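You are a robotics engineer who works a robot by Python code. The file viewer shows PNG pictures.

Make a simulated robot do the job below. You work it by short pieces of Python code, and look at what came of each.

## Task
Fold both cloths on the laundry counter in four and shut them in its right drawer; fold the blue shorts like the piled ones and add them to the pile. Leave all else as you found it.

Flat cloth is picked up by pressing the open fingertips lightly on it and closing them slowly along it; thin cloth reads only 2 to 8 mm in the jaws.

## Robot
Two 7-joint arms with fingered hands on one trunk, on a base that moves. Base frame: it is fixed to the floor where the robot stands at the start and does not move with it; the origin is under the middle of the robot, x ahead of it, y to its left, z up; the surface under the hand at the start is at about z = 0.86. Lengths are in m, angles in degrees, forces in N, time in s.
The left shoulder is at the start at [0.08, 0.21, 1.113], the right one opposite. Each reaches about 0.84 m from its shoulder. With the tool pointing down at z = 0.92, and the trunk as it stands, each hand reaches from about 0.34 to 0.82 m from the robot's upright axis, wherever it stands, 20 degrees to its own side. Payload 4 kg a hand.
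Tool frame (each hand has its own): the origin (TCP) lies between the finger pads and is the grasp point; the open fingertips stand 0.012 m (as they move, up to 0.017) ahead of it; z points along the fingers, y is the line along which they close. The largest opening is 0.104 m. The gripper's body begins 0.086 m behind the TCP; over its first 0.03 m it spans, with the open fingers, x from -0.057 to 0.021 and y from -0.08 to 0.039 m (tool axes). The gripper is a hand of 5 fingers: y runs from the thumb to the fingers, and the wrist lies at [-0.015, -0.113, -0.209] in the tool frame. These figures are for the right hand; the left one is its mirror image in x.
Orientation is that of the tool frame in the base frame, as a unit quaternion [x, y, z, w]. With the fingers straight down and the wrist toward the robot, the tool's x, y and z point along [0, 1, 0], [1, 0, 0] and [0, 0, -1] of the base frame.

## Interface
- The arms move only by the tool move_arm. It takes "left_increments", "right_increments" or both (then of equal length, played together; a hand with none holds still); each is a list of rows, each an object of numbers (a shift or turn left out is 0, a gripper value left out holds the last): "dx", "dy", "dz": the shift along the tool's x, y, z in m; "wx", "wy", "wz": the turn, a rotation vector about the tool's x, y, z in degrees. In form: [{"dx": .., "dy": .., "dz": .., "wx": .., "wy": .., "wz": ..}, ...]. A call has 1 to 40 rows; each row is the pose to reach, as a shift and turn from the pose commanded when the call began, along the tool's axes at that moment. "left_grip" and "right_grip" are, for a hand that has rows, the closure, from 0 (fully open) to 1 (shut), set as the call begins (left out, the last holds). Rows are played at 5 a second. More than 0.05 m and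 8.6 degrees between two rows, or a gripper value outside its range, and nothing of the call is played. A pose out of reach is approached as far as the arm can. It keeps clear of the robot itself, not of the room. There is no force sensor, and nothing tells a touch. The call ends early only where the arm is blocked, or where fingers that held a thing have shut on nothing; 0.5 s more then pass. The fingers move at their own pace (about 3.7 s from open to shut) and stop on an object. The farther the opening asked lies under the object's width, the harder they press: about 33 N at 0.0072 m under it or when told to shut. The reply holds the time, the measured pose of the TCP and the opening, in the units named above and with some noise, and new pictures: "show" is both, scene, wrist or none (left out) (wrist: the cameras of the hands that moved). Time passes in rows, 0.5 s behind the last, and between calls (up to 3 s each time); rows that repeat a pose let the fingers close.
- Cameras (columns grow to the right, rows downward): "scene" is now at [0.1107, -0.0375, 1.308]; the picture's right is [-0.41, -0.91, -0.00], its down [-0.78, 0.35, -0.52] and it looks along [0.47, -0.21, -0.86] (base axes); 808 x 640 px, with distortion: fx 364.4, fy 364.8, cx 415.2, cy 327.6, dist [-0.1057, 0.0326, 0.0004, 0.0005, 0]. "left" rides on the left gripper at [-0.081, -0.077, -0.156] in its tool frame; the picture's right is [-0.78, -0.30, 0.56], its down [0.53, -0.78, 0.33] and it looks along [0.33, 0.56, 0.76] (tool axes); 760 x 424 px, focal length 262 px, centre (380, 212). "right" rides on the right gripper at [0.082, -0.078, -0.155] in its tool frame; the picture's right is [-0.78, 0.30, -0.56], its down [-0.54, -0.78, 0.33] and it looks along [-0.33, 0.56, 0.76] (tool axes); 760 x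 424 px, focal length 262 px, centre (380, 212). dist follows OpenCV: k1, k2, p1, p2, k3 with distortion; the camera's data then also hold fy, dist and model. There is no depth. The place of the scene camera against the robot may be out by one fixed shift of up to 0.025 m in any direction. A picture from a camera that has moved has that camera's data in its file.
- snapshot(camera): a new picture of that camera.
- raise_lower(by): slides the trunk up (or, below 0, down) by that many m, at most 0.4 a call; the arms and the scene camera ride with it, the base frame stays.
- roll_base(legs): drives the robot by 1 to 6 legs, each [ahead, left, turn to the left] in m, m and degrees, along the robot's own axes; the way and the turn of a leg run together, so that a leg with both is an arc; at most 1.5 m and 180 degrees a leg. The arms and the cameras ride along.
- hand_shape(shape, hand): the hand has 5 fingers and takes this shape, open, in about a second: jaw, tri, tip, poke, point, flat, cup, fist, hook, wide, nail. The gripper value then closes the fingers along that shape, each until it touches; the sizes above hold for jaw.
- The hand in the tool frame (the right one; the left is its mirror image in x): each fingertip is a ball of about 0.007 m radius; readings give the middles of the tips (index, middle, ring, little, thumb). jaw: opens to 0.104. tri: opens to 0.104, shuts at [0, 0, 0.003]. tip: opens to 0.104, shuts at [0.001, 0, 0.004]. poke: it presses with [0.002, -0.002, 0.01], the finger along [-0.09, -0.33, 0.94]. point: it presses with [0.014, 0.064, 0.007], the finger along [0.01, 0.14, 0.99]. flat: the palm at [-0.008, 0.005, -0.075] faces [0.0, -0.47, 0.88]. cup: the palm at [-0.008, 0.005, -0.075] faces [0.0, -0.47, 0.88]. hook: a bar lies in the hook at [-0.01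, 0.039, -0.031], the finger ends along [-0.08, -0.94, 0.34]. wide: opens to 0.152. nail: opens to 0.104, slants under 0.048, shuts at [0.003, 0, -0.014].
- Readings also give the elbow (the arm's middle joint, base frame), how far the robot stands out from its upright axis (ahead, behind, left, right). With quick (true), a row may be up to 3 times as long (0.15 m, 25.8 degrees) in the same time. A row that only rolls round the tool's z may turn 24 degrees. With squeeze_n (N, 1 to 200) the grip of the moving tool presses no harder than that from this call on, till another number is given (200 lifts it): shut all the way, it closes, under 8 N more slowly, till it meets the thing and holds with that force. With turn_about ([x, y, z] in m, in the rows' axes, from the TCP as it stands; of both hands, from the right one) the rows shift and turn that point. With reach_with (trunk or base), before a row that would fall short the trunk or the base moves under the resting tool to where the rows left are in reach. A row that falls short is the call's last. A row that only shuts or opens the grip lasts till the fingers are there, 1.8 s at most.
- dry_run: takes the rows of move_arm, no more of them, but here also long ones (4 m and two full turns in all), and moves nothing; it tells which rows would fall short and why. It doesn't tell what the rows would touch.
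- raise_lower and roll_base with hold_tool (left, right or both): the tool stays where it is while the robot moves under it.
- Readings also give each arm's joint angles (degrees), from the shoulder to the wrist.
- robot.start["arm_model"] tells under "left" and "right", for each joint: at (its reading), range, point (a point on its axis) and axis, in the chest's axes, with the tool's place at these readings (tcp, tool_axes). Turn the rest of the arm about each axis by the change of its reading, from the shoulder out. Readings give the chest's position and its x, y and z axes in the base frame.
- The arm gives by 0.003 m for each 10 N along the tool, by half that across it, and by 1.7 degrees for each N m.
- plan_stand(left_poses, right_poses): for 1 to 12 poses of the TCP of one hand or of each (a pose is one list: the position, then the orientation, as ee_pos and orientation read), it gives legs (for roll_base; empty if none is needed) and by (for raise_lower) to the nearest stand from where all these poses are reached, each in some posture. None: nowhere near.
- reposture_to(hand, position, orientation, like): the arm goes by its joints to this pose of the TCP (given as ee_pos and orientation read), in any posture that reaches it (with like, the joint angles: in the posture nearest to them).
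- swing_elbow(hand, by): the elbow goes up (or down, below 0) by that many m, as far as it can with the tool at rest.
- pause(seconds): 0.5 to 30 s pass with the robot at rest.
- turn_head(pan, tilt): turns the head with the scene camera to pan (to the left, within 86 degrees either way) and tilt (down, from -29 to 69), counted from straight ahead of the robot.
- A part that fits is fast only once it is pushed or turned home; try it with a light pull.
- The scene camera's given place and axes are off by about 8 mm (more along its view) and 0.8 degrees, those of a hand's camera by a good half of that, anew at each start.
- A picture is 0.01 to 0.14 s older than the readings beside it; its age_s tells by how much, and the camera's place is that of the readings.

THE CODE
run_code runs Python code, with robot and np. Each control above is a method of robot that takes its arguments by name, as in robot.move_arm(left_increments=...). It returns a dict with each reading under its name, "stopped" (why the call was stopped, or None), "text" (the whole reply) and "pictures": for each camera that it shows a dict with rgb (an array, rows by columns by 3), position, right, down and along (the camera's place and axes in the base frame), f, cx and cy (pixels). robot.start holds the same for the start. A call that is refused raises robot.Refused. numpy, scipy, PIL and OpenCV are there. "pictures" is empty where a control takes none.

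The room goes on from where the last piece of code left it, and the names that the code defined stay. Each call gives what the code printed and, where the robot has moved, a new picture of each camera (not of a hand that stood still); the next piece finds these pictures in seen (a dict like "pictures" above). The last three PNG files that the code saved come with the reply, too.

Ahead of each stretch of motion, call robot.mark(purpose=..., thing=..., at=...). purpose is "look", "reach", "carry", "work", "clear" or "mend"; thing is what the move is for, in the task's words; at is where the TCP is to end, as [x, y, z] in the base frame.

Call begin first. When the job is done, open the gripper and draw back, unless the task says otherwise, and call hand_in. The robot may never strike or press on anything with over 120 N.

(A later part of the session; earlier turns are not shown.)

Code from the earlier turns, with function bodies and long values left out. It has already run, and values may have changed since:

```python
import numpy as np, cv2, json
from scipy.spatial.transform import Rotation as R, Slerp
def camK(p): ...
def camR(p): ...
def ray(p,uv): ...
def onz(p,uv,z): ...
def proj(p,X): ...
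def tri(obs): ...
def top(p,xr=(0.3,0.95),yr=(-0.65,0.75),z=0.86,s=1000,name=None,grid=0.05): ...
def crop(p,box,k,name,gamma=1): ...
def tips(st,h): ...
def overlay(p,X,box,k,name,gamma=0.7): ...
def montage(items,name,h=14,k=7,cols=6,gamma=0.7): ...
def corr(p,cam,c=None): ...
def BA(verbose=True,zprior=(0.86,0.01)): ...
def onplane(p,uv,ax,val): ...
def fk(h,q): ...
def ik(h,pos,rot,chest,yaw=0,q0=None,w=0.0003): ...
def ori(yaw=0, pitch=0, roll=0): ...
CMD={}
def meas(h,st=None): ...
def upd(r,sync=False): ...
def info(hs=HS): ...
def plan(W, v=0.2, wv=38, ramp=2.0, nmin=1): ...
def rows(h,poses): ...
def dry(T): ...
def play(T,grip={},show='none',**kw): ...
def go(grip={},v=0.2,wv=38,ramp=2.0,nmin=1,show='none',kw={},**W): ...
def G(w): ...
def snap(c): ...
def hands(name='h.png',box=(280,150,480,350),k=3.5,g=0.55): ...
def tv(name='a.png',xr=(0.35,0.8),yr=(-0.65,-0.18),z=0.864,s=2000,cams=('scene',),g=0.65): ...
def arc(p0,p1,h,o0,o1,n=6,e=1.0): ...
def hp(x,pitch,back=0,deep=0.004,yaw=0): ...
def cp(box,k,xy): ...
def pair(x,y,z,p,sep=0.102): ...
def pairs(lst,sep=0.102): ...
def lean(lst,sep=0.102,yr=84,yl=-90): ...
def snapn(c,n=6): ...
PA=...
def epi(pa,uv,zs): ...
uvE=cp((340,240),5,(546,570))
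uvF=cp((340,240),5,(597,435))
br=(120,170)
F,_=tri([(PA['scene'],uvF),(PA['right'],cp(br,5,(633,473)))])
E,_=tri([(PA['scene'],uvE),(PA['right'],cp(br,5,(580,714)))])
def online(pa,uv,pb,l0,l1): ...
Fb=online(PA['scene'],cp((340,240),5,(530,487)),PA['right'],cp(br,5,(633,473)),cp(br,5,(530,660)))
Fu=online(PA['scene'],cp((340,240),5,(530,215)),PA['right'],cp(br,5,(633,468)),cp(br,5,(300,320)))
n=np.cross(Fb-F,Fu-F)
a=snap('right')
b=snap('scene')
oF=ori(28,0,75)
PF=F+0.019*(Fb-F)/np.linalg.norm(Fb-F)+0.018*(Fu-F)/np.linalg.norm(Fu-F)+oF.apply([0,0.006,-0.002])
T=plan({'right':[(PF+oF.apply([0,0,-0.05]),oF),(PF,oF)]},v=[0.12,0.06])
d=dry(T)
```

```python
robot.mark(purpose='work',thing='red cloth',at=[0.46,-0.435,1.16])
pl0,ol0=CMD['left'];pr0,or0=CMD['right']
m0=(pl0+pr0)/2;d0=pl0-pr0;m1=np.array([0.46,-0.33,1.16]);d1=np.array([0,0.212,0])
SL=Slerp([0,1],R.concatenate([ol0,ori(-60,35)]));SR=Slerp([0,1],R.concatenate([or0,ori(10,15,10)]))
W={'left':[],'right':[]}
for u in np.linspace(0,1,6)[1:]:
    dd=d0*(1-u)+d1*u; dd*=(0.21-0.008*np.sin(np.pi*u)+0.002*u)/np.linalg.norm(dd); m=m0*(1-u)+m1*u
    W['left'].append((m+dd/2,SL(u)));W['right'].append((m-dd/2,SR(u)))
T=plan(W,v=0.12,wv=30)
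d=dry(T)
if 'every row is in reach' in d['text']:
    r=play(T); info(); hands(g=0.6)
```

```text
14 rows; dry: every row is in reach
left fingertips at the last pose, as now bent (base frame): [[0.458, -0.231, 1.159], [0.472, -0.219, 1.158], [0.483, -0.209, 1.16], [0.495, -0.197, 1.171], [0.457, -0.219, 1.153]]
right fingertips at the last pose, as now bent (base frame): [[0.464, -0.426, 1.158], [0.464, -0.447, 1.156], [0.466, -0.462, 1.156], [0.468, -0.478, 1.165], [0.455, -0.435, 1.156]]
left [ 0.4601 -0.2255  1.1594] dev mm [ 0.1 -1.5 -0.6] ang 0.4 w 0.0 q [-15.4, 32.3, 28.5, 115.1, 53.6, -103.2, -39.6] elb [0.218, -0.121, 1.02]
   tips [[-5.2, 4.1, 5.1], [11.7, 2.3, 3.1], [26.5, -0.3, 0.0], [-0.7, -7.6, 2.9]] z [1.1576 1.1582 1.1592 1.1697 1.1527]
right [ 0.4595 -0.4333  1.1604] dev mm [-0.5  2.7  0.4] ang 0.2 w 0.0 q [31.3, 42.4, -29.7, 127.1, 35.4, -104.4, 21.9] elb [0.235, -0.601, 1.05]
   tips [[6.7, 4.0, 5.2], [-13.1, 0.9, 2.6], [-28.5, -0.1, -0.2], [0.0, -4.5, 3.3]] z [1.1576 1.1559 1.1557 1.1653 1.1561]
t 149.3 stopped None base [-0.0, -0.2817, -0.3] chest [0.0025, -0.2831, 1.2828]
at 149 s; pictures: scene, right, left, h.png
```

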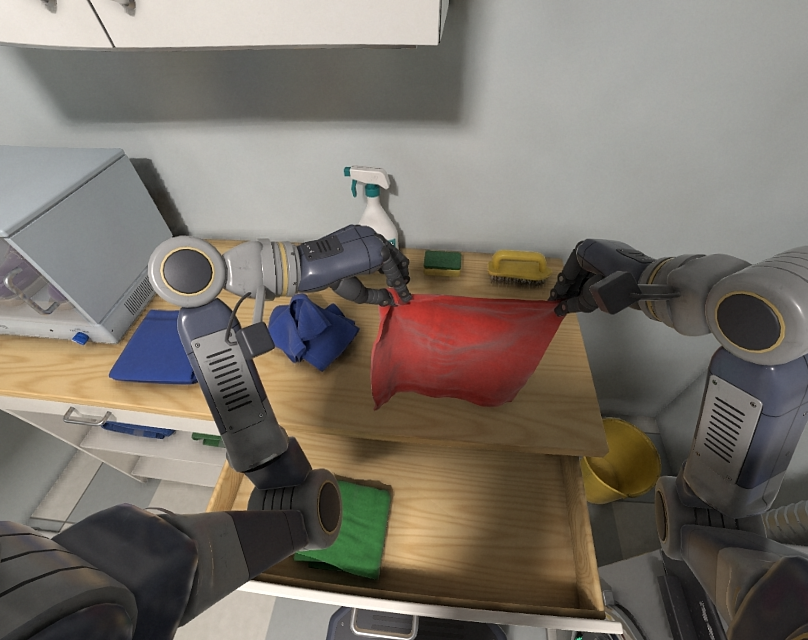

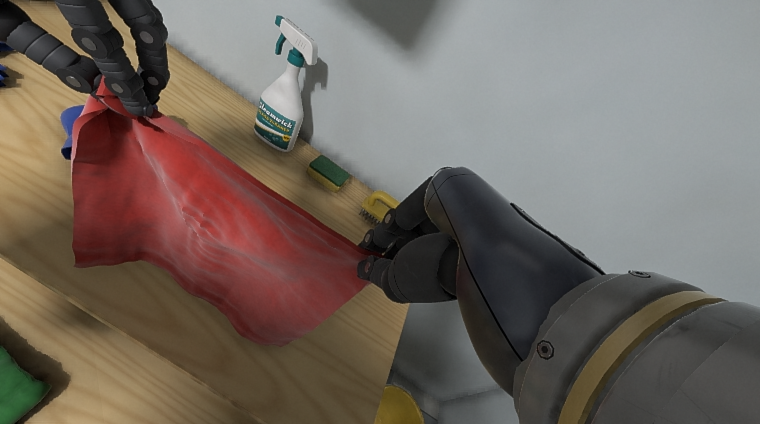

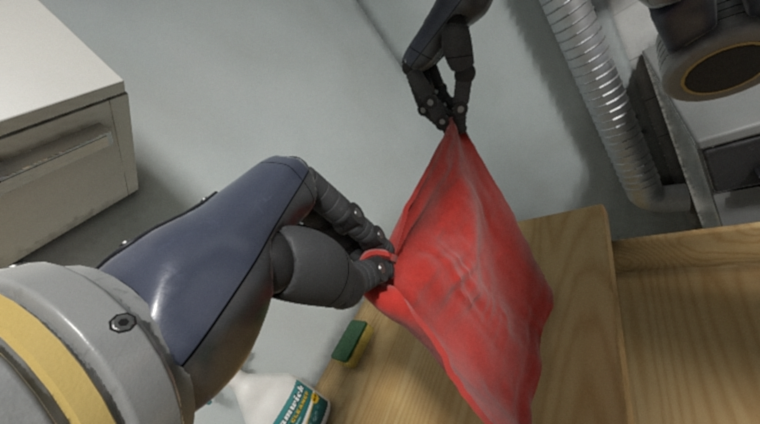

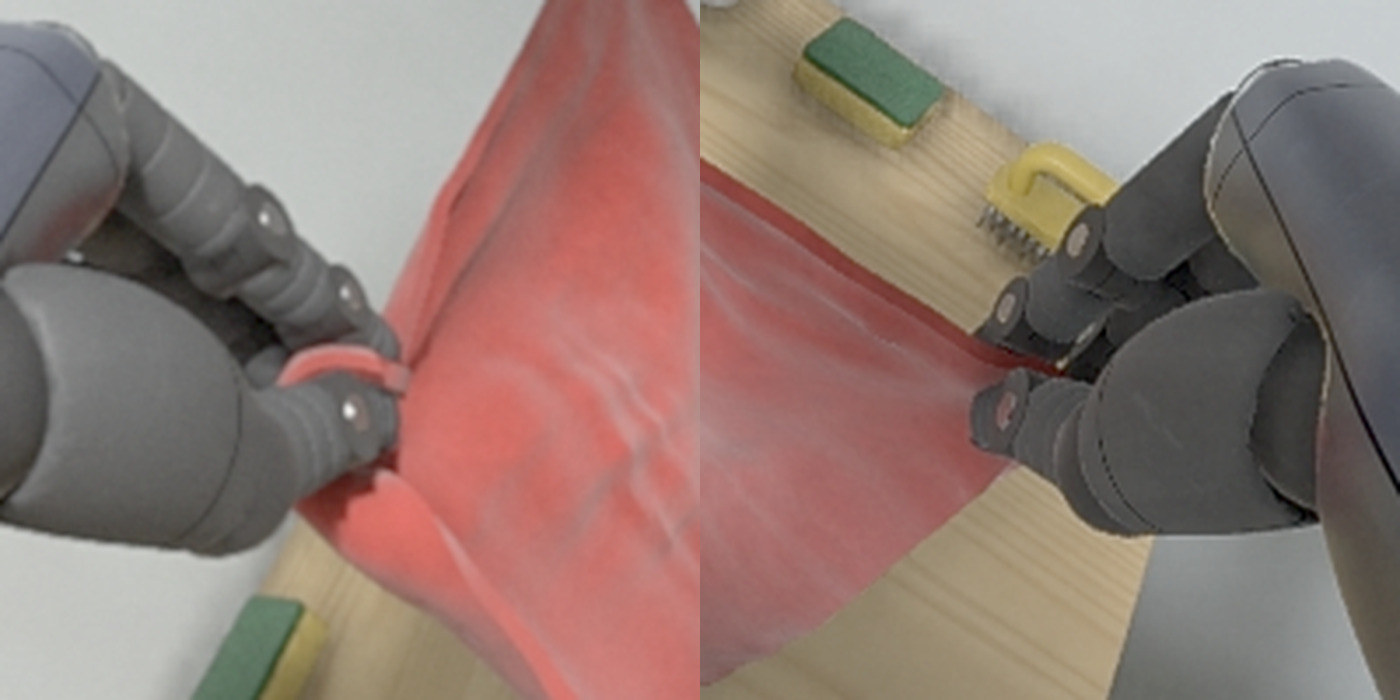

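```python
C={c:snap(c) for c in ('scene','left','right')}
crop(C['scene'],(350,270,590,430),5,'a.png',0.7); crop(C['right'],(50,60,400,360),3.5,'b.png',0.7)
print(tri([(C['scene'],(376,410)),(C['right'],(75,267))]),tri([(C['scene'],(512,402)),(C['right'],(286,345))]))
```

```text
(array([ 0.4148, -0.1829,  0.9228]), [0.0004658662276902258, 0.00046586622769041367]) (array([ 0.4829, -0.4321,  0.8655]), [0.0016095840266542724, 0.001609584026654354])
at 153 s; pictures: a.png, b.png
```

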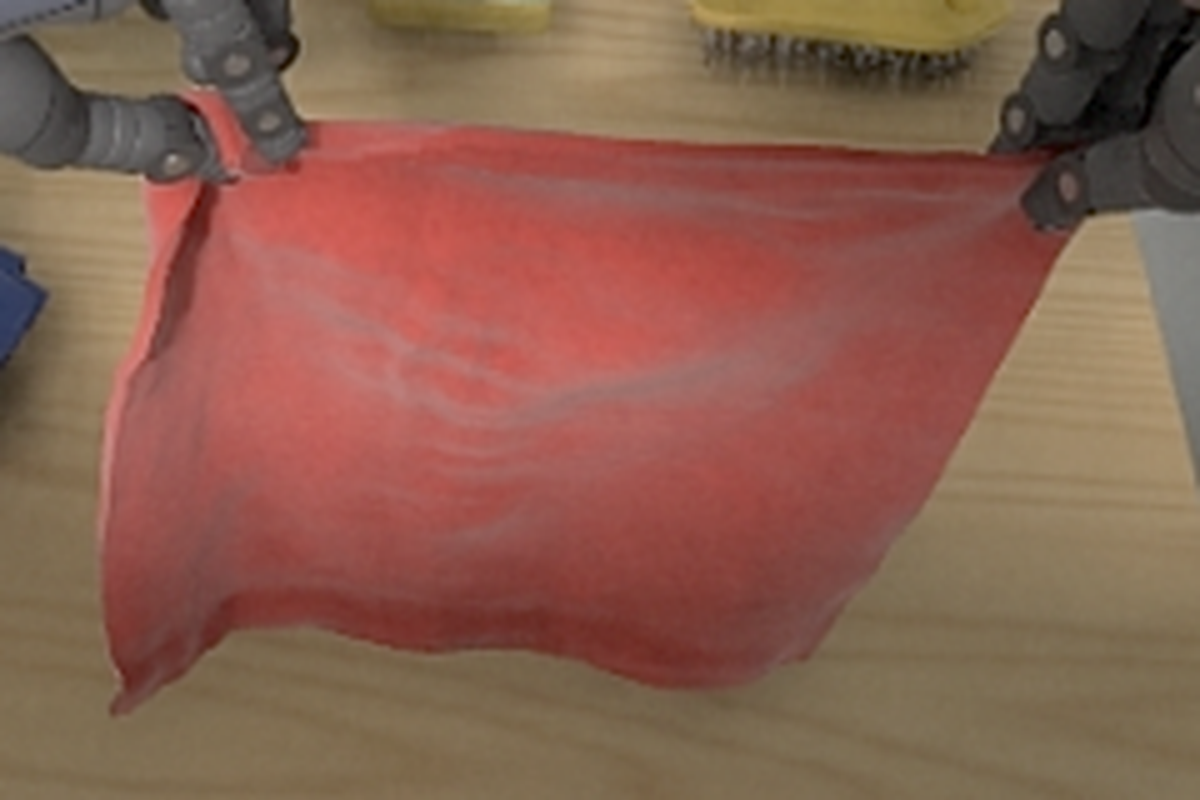

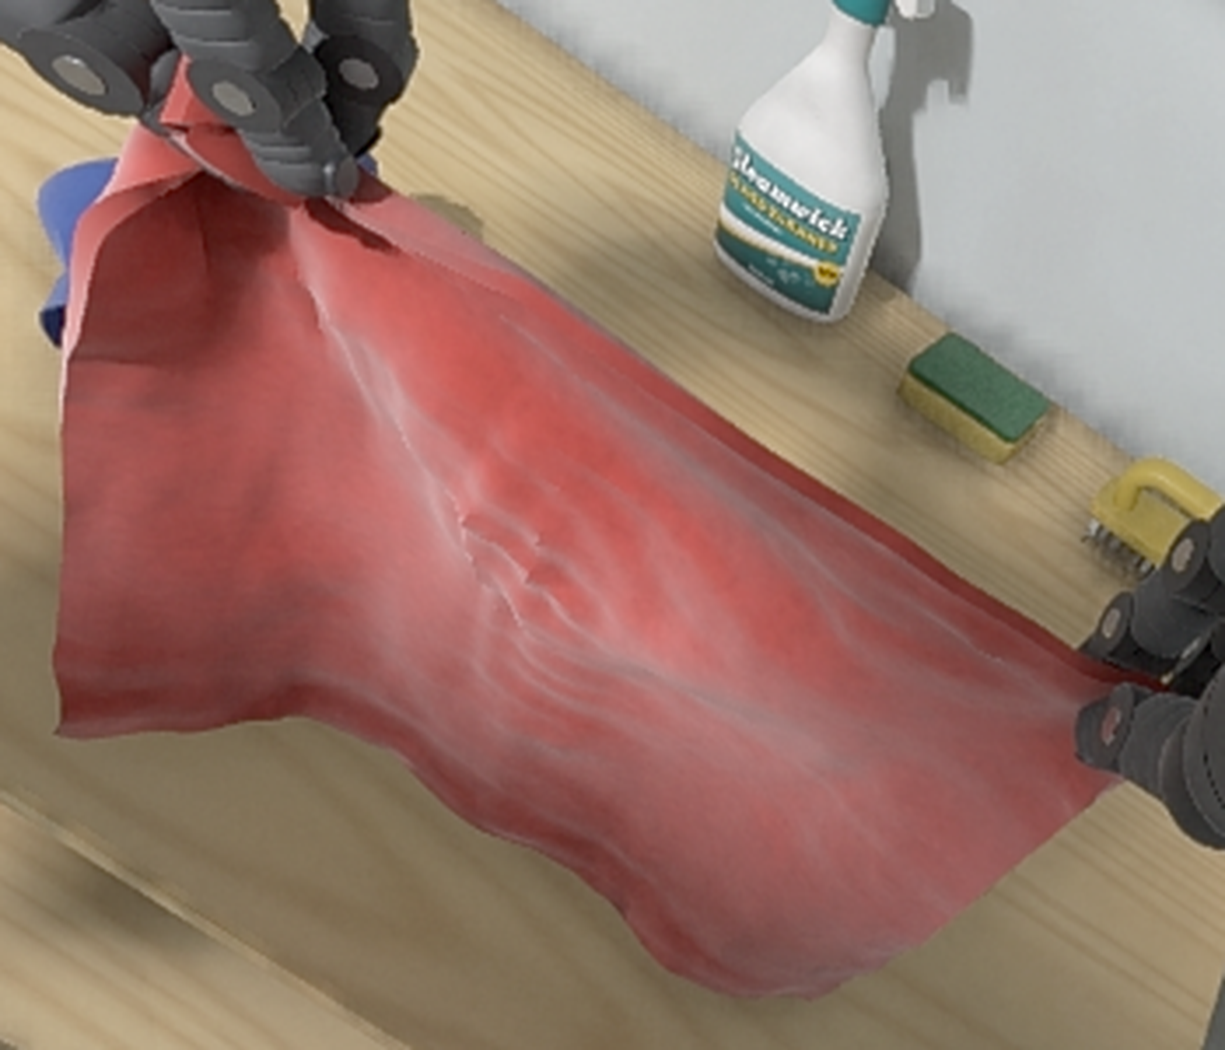

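```python
def both(lst,dy=0.2,yl=-60,yr=10):
    return {'right':[((x,y,z),ori(yr,pr,rr)) for x,y,z,dx,dz,pl,pr,rr in lst],'left':[((x+dx,y+dy,z+dz),ori(yl,pl)) for x,y,z,dx,dz,pl,pr,rr in lst]}
robot.mark(purpose='work',thing='red cloth',at=[0.585,-0.435,1.005])
lst=[(0.41,-0.435,1.175,0,-0.025,35,12,10),(0.36,-0.435,1.16,0,-0.04,35,8,10),(0.365,-0.435,1.10,0,-0.04,33,5,10),(0.48,-0.435,1.07,0,-0.04,28,3,8),(0.555,-0.435,1.035,0,-0.04,22,0,5),(0.585,-0.435,1.005,0,-0.04,20,0,5)]
T=plan(both(lst),v=0.11)
d=dry(T)
if 'every row is in reach' in d['text']:
    r=play(T); info(); tv(yr=(-0.55,-0.08))
```

```text
22 rows; dry: every row is in reach
left fingertips at the last pose, as now bent (base frame): [[0.583, -0.241, 0.962], [0.598, -0.231, 0.963], [0.609, -0.22, 0.966], [0.621, -0.21, 0.978], [0.581, -0.228, 0.96]]
right fingertips at the last pose, as now bent (base frame): [[0.589, -0.426, 1.001], [0.588, -0.446, 1.001], [0.59, -0.462, 1.003], [0.594, -0.476, 1.014], [0.58, -0.435, 1.003]]
left [ 0.5842 -0.2356  0.9655] dev mm [-0.8 -0.6  0.5] ang 0.6 w 0.0 q [-16.1, 34.6, 26.1, 74.1, 38.0, -82.4, -66.2] elb [0.227, -0.125, 1.026]
   tips [[-5.2, 4.1, 5.1], [11.7, 2.3, 3.1], [26.5, -0.3, 0.0], [-0.7, -7.6, 2.9]] z [0.9622 0.9633 0.9653 0.9768 0.9601]
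right [ 0.5847 -0.4335  1.0051] dev mm [-0.3  1.5  0.1] ang 0.3 w 0.0 q [37.8, 53.7, -63.4, 88.4, 38.9, -74.3, 25.2] elb [0.254, -0.653, 1.098]
   tips [[6.7, 4.0, 5.2], [-13.1, 0.9, 2.6], [-28.5, -0.1, -0.2], [0.0, -4.5, 3.3]] z [1.0005 1.0014 1.003  1.0139 1.0018]
t 157.5 stopped None base [-0.0, -0.2817, -0.3] chest [0.0033, -0.2833, 1.283]
at 158 s; pictures: scene, right, left, a.png
```

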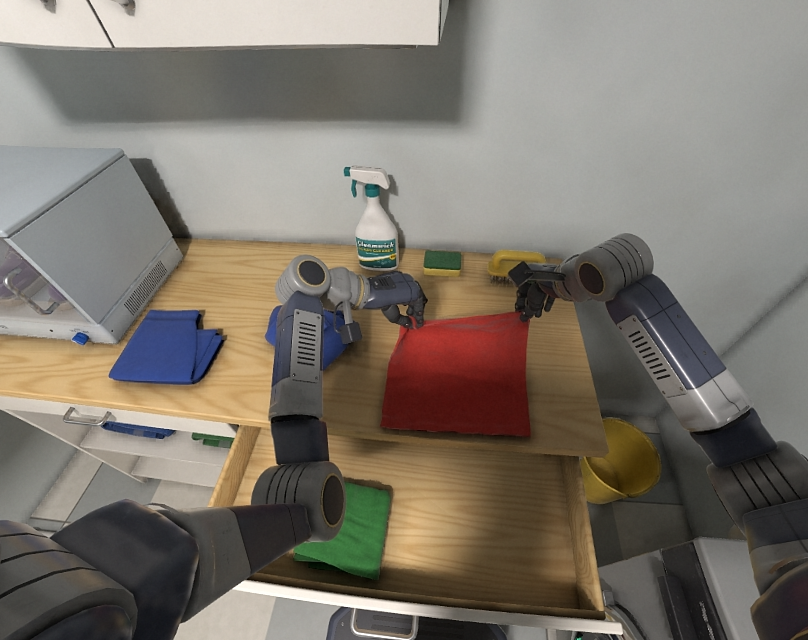

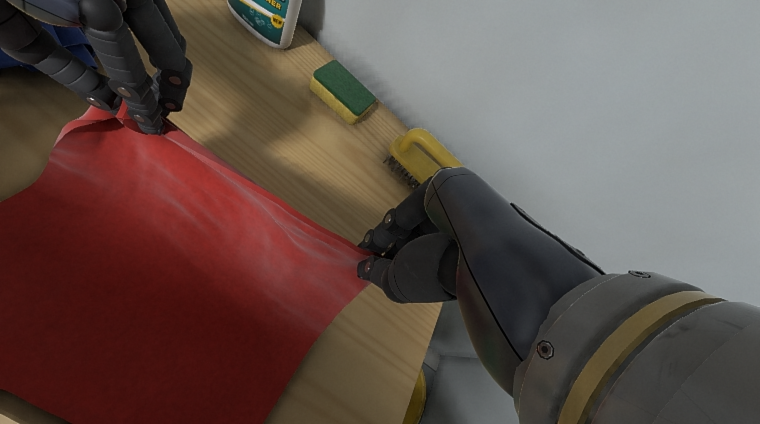

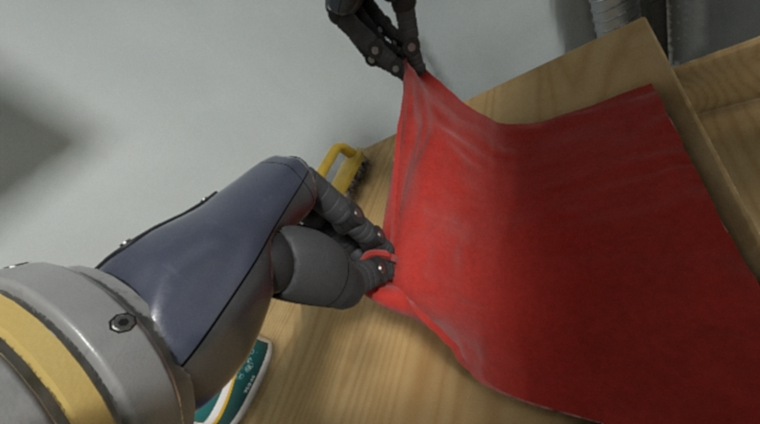

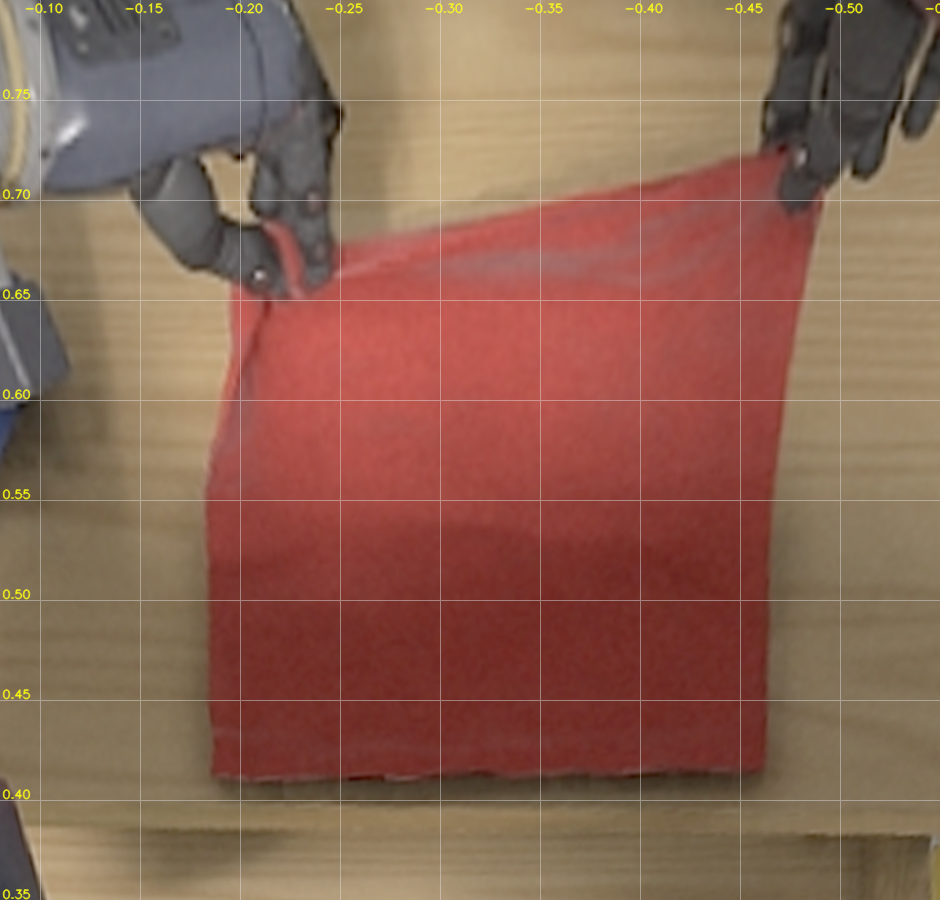

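```python
robot.mark(purpose='work',thing='red cloth',at=[0.434,-0.441,0.884])
W={'right':[((0.553,-0.437,0.982),ori(8,8,4)),((0.50,-0.44,0.964),ori(5,18,2)),((0.46,-0.441,0.93),ori(3,27,0)),((0.434,-0.441,0.884),ori(2,30,0))],
   'left':[((0.556,-0.236,0.95),ori(-60,22)),((0.518,-0.237,0.94),ori(-58,25)),((0.485,-0.238,0.915),ori(-56,28)),((0.462,-0.239,0.885),ori(-55,28))]}
T=plan(W,v=0.09)
d=dry(T)
if 'every row is in reach' in d['text']:
    r=play(T); info(); tv(yr=(-0.55,-0.08),xr=(0.35,0.65)); tv('c.png',xr=(0.37,0.62),yr=(-0.5,-0.15),cams=('left','right'),s=2000,g=0.6,z=0.867); hands(g=0.6)
```

```text
14 rows; dry: every row is in reach
left fingertips at the last pose, as now bent (base frame): [[0.461, -0.246, 0.883], [0.475, -0.234, 0.883], [0.484, -0.222, 0.885], [0.495, -0.21, 0.897], [0.458, -0.234, 0.879]]
right fingertips at the last pose, as now bent (base frame): [[0.441, -0.433, 0.882], [0.437, -0.453, 0.882], [0.435, -0.468, 0.884], [0.431, -0.482, 0.896], [0.431, -0.44, 0.879]]
left [ 0.4613 -0.239   0.8849] dev mm [-0.7  0.  -0.1] ang 0.3 w 0.0 q [-27.0, 0.2, 28.5, 92.7, 59.2, -61.5, -71.6] elb [0.061, -0.074, 0.983]
   tips [[-5.2, 4.1, 5.1], [11.7, 2.3, 3.1], [26.5, -0.3, 0.0], [-0.7, -7.6, 2.9]] z [0.8823 0.8832 0.8848 0.896  0.8788]
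right [ 0.4347 -0.4388  0.8849] dev mm [0.7 2.2 0.9] ang 0.5 w 0.0 q [101.2, 37.0, -146.3, 109.2, -49.8, -43.0, 83.5] elb [0.029, -0.681, 1.053]
   tips [[6.8, 5.6, 4.9], [-13.1, 0.9, 2.6], [-28.5, -0.1, -0.2], [0.0, -4.5, 3.3]] z [0.8835 0.8831 0.885  0.8961 0.8798]
t 160.9 stopped None base [-0.0, -0.2817, -0.3] chest [0.0013, -0.2831, 1.2826]
at 161 s; pictures: scene, right, left, a.png, c.png, h.png
```

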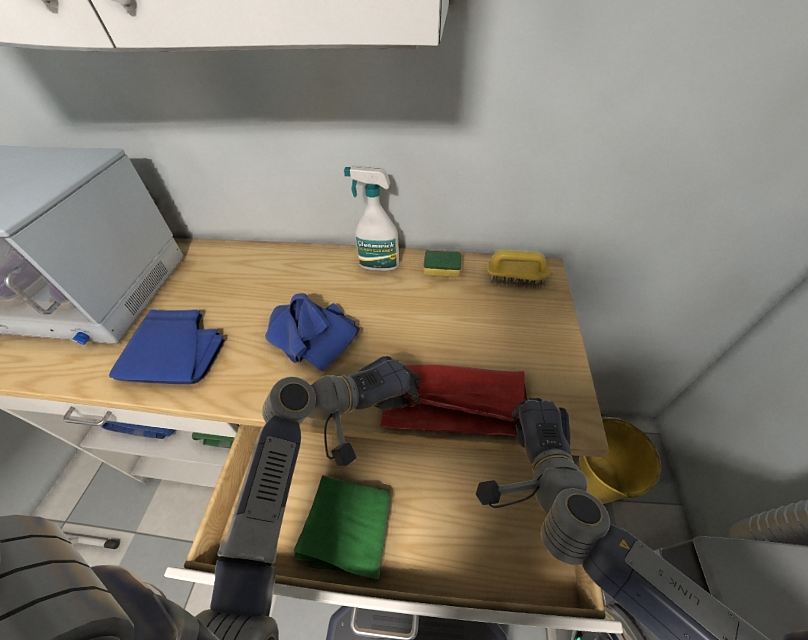

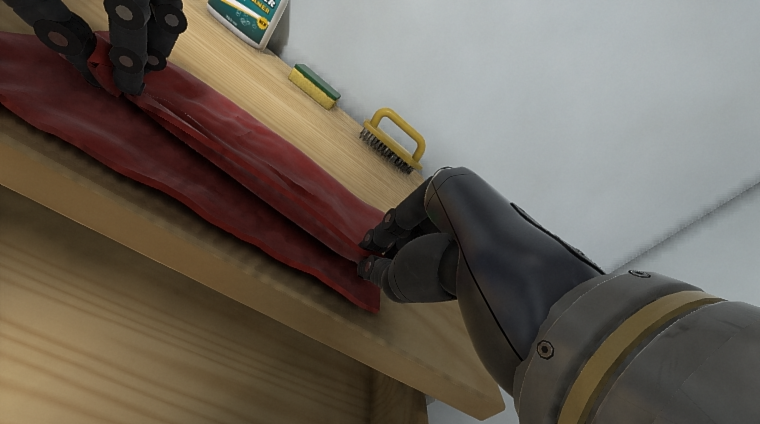

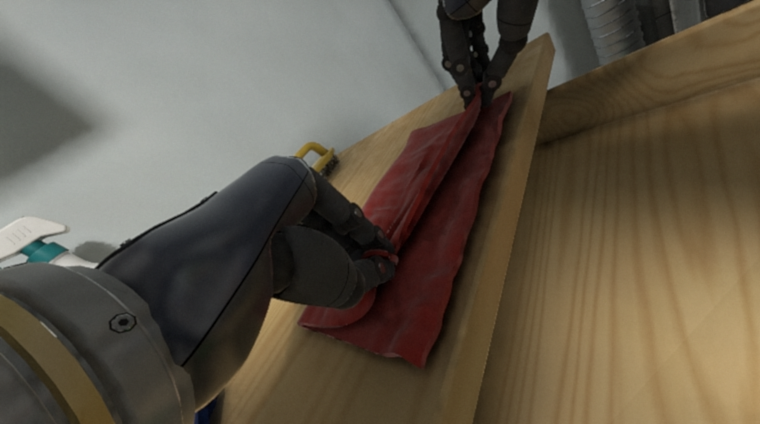

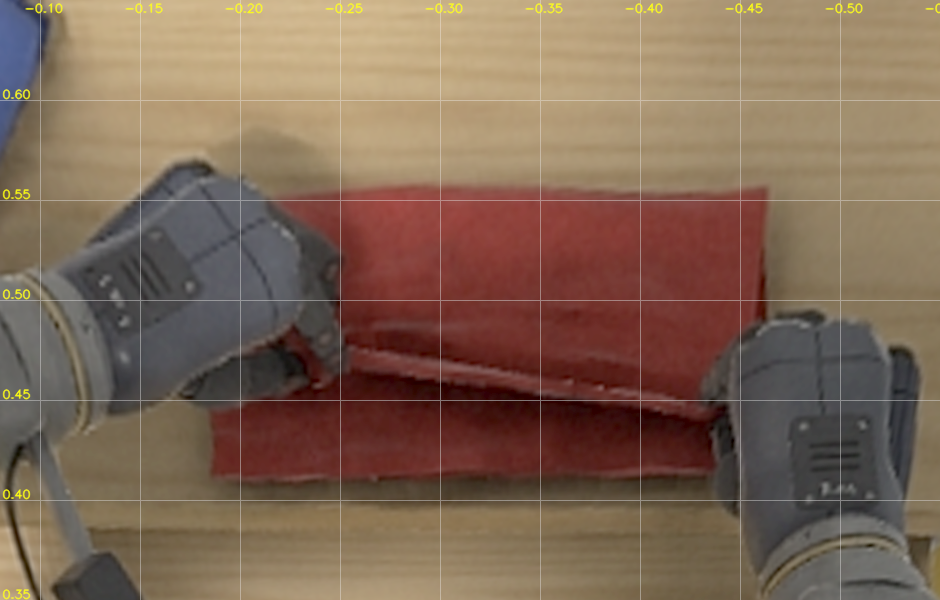

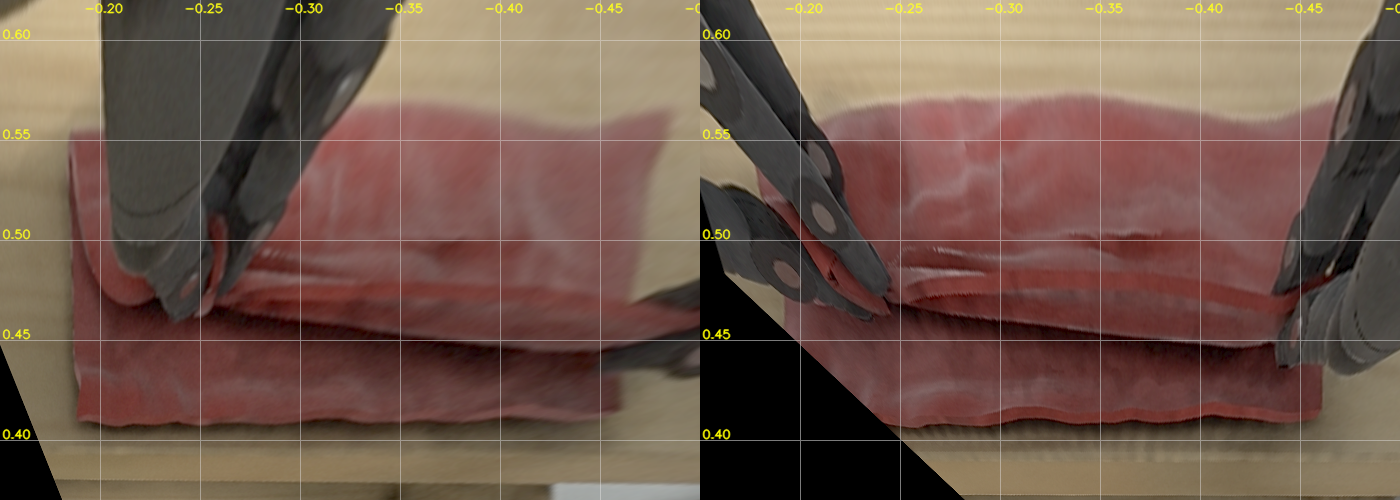

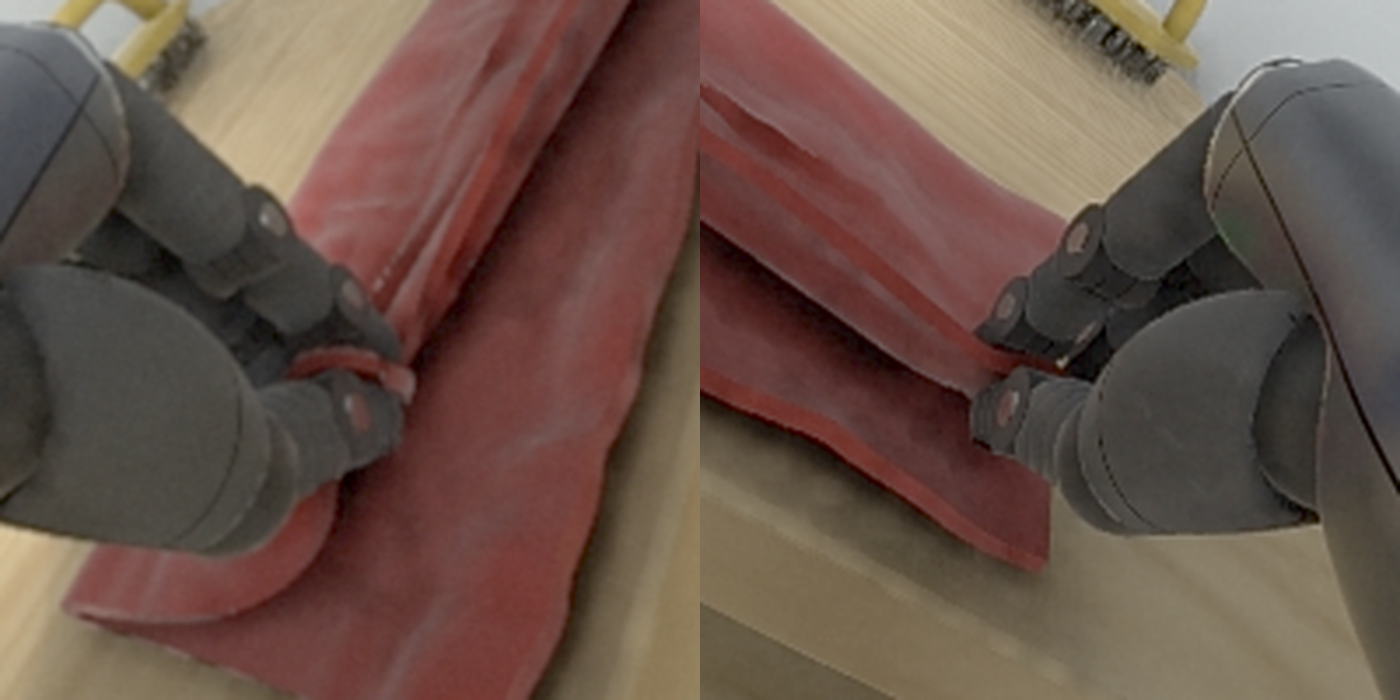

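```python
robot.mark(purpose='clear',thing='red cloth',at=[0.41,-0.45,0.95])
r=go(left=[((0.455,-0.228,0.893),ori(-55,22))],right=[((0.424,-0.441,0.893),ori(2,25))],grip={'left':G(0.046),'right':G(0.046)},nmin=8)
hands(g=0.6)
T=plan({'left':[((0.44,-0.205,0.91),ori(-58,20)),((0.425,-0.17,0.96),ori(-70,15))],'right':[((0.405,-0.441,0.91),ori(8,22)),((0.45,-0.44,0.975),ori(50,12))]},v=0.13)
d=dry(T)
if 'every row is in reach' in d['text']:
    r=play(T); info(); tv(yr=(-0.55,-0.08),xr=(0.35,0.65)); tv('c.png',xr=(0.37,0.62),yr=(-0.5,-0.15),cams=('left','right'),s=2000,g=0.6,z=0.867)
```

```text
9 rows; dry: right hand would fall short: row 9 (row 9: the arm would meet the robot's body; short by 0.004 m and 1.0 degrees; another posture of the arm reaches the last pose; with reach_with the robot looks for a place from which the rows are in reach)
left fingertips at the last pose, as now bent (base frame): [[0.43, -0.199, 0.964], [0.446, -0.194, 0.965], [0.462, -0.186, 0.968], [0.475, -0.18, 0.98], [0.415, -0.14, 0.95]]
right fingertips at the last pose, as now bent (base frame): [[0.465, -0.412, 0.978], [0.478, -0.423, 0.978], [0.49, -0.435, 0.981], [0.501, -0.444, 0.994], [0.431, -0.462, 0.966]]
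at 163 s; pictures: scene, right, left, h.png
```

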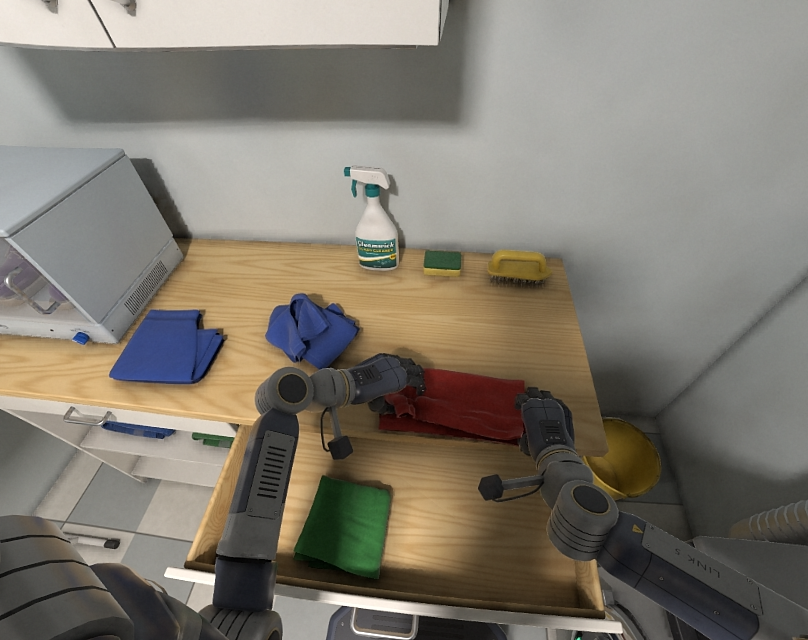

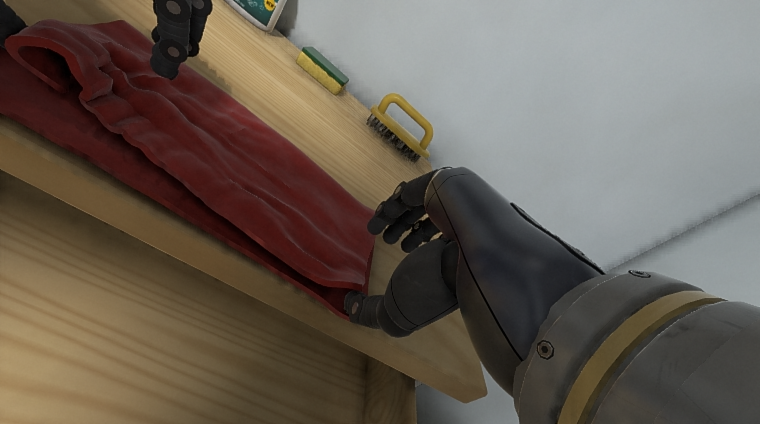

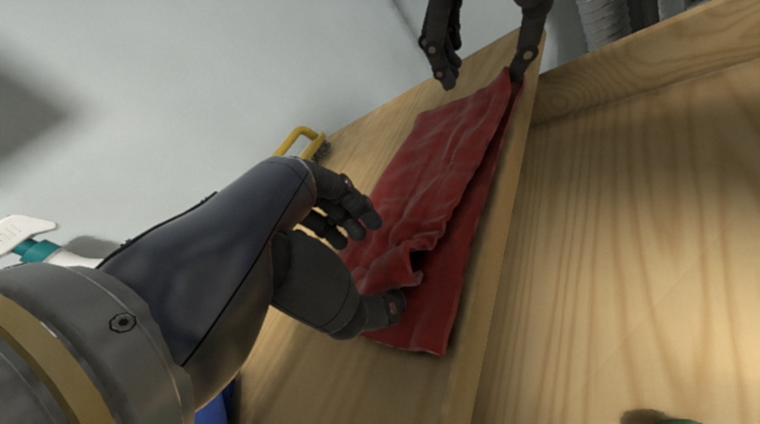

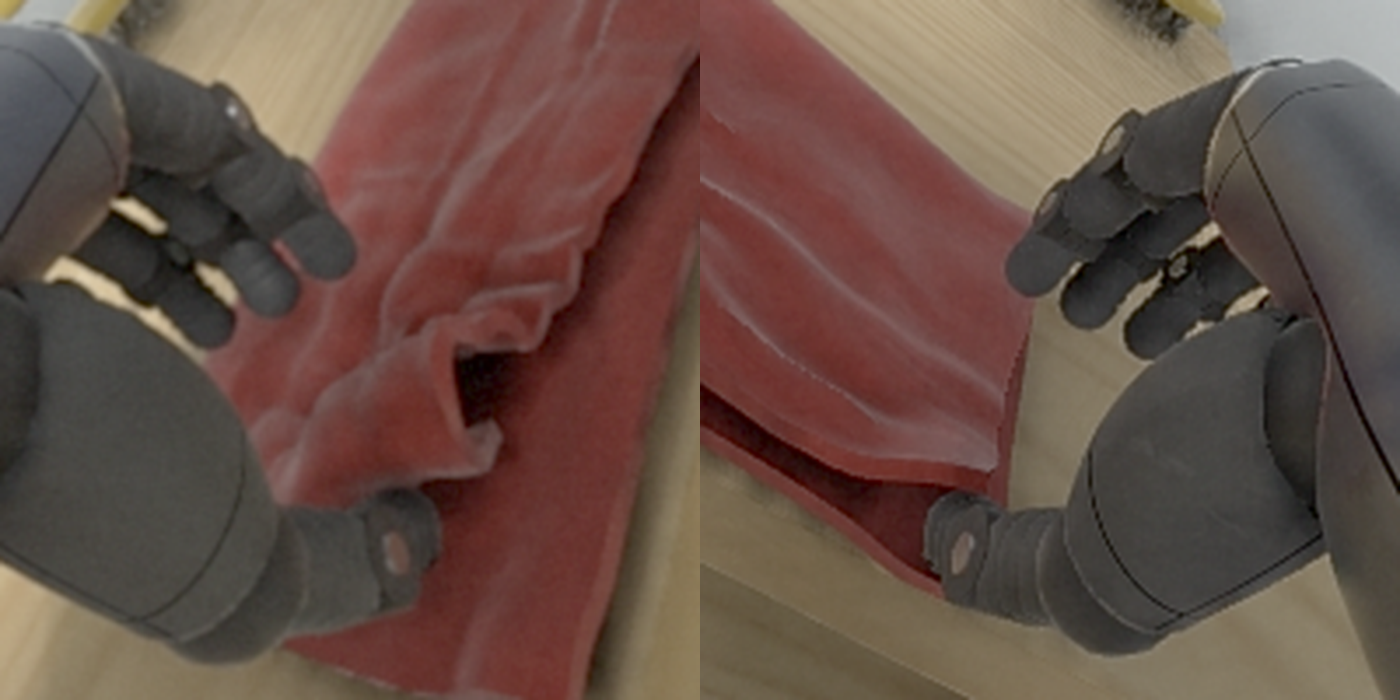

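```python
T=plan({'left':[((0.442,-0.205,0.908),ori(-58,20)),((0.425,-0.17,0.96),ori(-70,15))],'right':[((0.42,-0.441,0.915),ori(5,20)),((0.52,-0.43,0.975),ori(45,10))]},v=0.13)
d=dry(T)
if 'every row is in reach' in d['text']:
    r=play(T); info(); tv(yr=(-0.55,-0.08),xr=(0.35,0.65)); tv('c.png',xr=(0.37,0.62),yr=(-0.5,-0.15),cams=('left','right'),s=2000,g=0.6,z=0.867)
```

```text
9 rows; dry: right hand would fall short: row 8 (row 8: the arm would meet the robot's body; short by 0.007 m and 2.0 degrees; another posture of the arm reaches the last pose; with reach_with the robot looks for a place from which the rows are in reach)
left fingertips at the last pose, as now bent (base frame): [[0.43, -0.199, 0.964], [0.446, -0.194, 0.965], [0.462, -0.186, 0.968], [0.475, -0.18, 0.98], [0.415, -0.14, 0.95]]
right fingertips at the last pose, as now bent (base frame): [[0.537, -0.404, 0.977], [0.549, -0.416, 0.977], [0.561, -0.428, 0.98], [0.57, -0.438, 0.993], [0.499, -0.45, 0.967]]
at 163 s; pictures: scene
```

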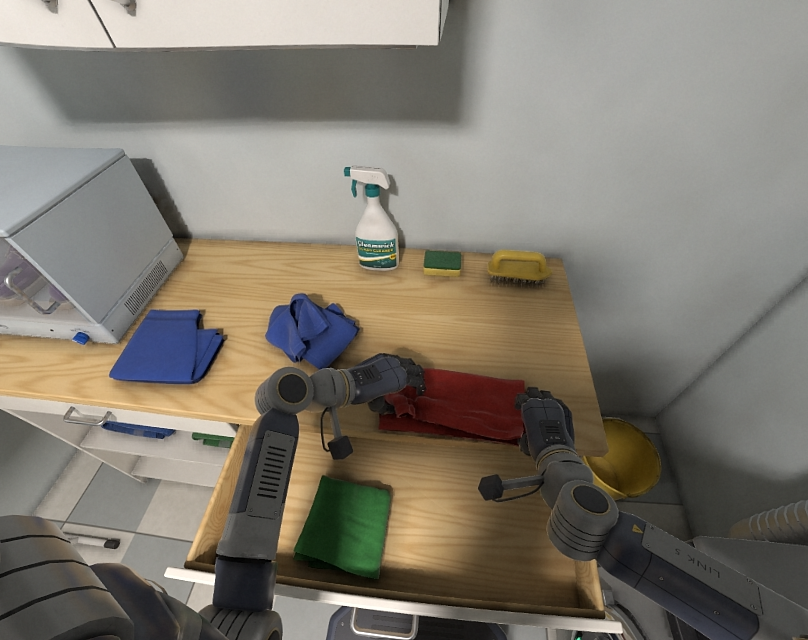

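```python
info(['right'])
for nm,wr in {'a':[((0.425,-0.441,0.92),ori(2,18)),((0.50,-0.44,0.97),ori(3,3)),((0.54,-0.38,0.96),ori(60,3)),((0.535,-0.325,0.9),ori(90,0))],
 'b':[((0.425,-0.441,0.92),ori(2,15)),((0.47,-0.42,0.96),ori(0,-5,10)),((0.54,-0.38,0.96),ori(50,0)),((0.535,-0.325,0.9),ori(90,0))],
 'c':[((0.425,-0.441,0.92),ori(2,18)),((0.52,-0.44,0.98),ori(3,5))]}.items():
    print(nm); d=dry(plan({'right':wr},v=0.13))
```

```text
right [ 0.4245 -0.4405  0.893 ] dev mm [0.5 0.5 0. ] ang 0.2 w 0.0468 q [87.3, 44.3, -141.0, 114.0, -37.3, -53.5, 83.9] elb [0.076, -0.714, 1.079]
   tips [[5.8, 29.3, 3.9], [-11.2, 30.5, 4.6], [-28.5, 30.7, 1.4], [-0.5, -30.6, 3.2]] z [0.9019 0.9018 0.9048 0.9177 0.8771]
t 163.1 stopped None base [-0.0, -0.2817, -0.3] chest [0.0014, -0.2833, 1.2827]
a
19 rows; dry: every row is in reach
right fingertips at the last pose, as now bent (base frame): [[0.529, -0.294, 0.896], [0.546, -0.294, 0.896], [0.563, -0.294, 0.899], [0.577, -0.292, 0.912], [0.535, -0.355, 0.897]]
b
19 rows; dry: every row is in reach
right fingertips at the last pose, as now bent (base frame): [[0.529, -0.294, 0.896], [0.546, -0.294, 0.896], [0.563, -0.294, 0.899], [0.577, -0.292, 0.912], [0.535, -0.355, 0.897]]
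c
8 rows; dry: every row is in reach
right fingertips at the last pose, as now bent (base frame): [[0.55, -0.432, 0.979], [0.551, -0.449, 0.979], [0.551, -0.466, 0.982], [0.553, -0.48, 0.995], [0.489, -0.441, 0.975]]
at 163 s; pictures: scene
```

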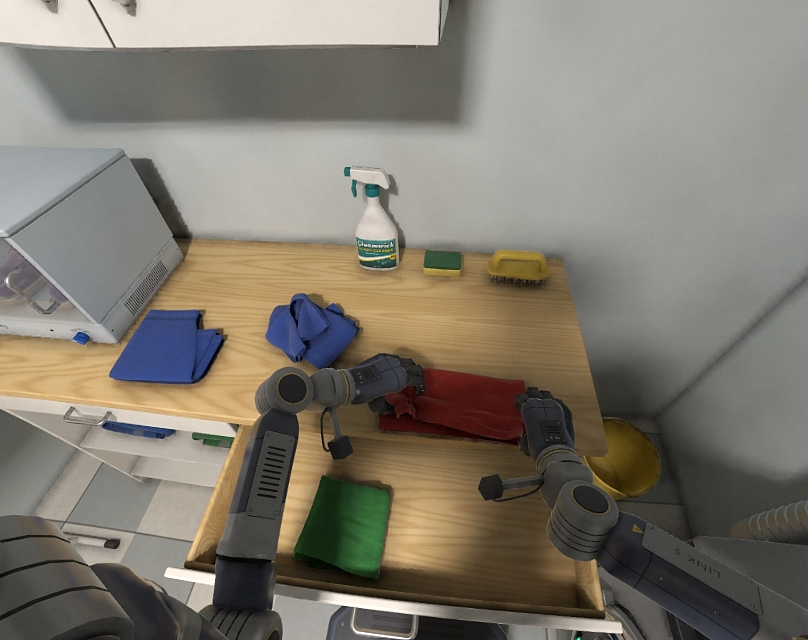

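```python
T=plan({'left':[((0.442,-0.205,0.908),ori(-58,20)),((0.43,-0.18,0.945),ori(-64,16)),((0.43,-0.17,0.96),ori(-70,12))],'right':[((0.425,-0.441,0.92),ori(2,18)),((0.50,-0.44,0.97),ori(3,3)),((0.54,-0.40,0.965),ori(55,3))]},v=0.13)
d=dry(T)
if 'every row is in reach' in d['text']:
    r=play(T); info(); tv(yr=(-0.55,-0.08),xr=(0.35,0.65)); tv('c.png',xr=(0.37,0.62),yr=(-0.5,-0.15),cams=('left','right'),s=2000,g=0.6,z=0.867)
```

```text
14 rows; dry: every row is in reach
left fingertips at the last pose, as now bent (base frame): [[0.435, -0.199, 0.963], [0.451, -0.194, 0.963], [0.467, -0.187, 0.967], [0.481, -0.181, 0.979], [0.42, -0.14, 0.952]]
right fingertips at the last pose, as now bent (base frame): [[0.552, -0.371, 0.963], [0.566, -0.381, 0.963], [0.58, -0.391, 0.966], [0.592, -0.398, 0.979], [0.522, -0.424, 0.961]]
left [ 0.4305 -0.169   0.96  ] dev mm [0.5 1.  0. ] ang 0.3 w 0.0479 q [-16.1, 16.4, 31.1, 102.9, 42.0, -105.5, -68.2] elb [0.143, -0.102, 0.99]
   tips [[-6.5, 30.5, 3.6], [10.5, 30.7, 4.3], [28.7, 30.2, 0.6], [0.4, -32.0, 2.6]] z [0.9627 0.9621 0.9656 0.9775 0.9509]
right [ 0.5402 -0.3991  0.9655] dev mm [0.2 0.9 0.5] ang 0.3 w 0.0466 q [46.7, 67.8, -89.4, 85.1, 81.5, -50.5, -21.9] elb [0.254, -0.709, 1.169]
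   tips [[5.8, 29.3, 3.9], [-11.2, 30.5, 4.6], [-28.5, 30.7, 1.4], [-0.5, -30.6, 3.2]] z [0.9632 0.9626 0.9659 0.9796 0.9607]
t 166.3 stopped None base [-0.0, -0.2817, -0.3] chest [0.0028, -0.2832, 1.2828]
at 166 s; pictures: scene, right, left, a.png, c.png
```

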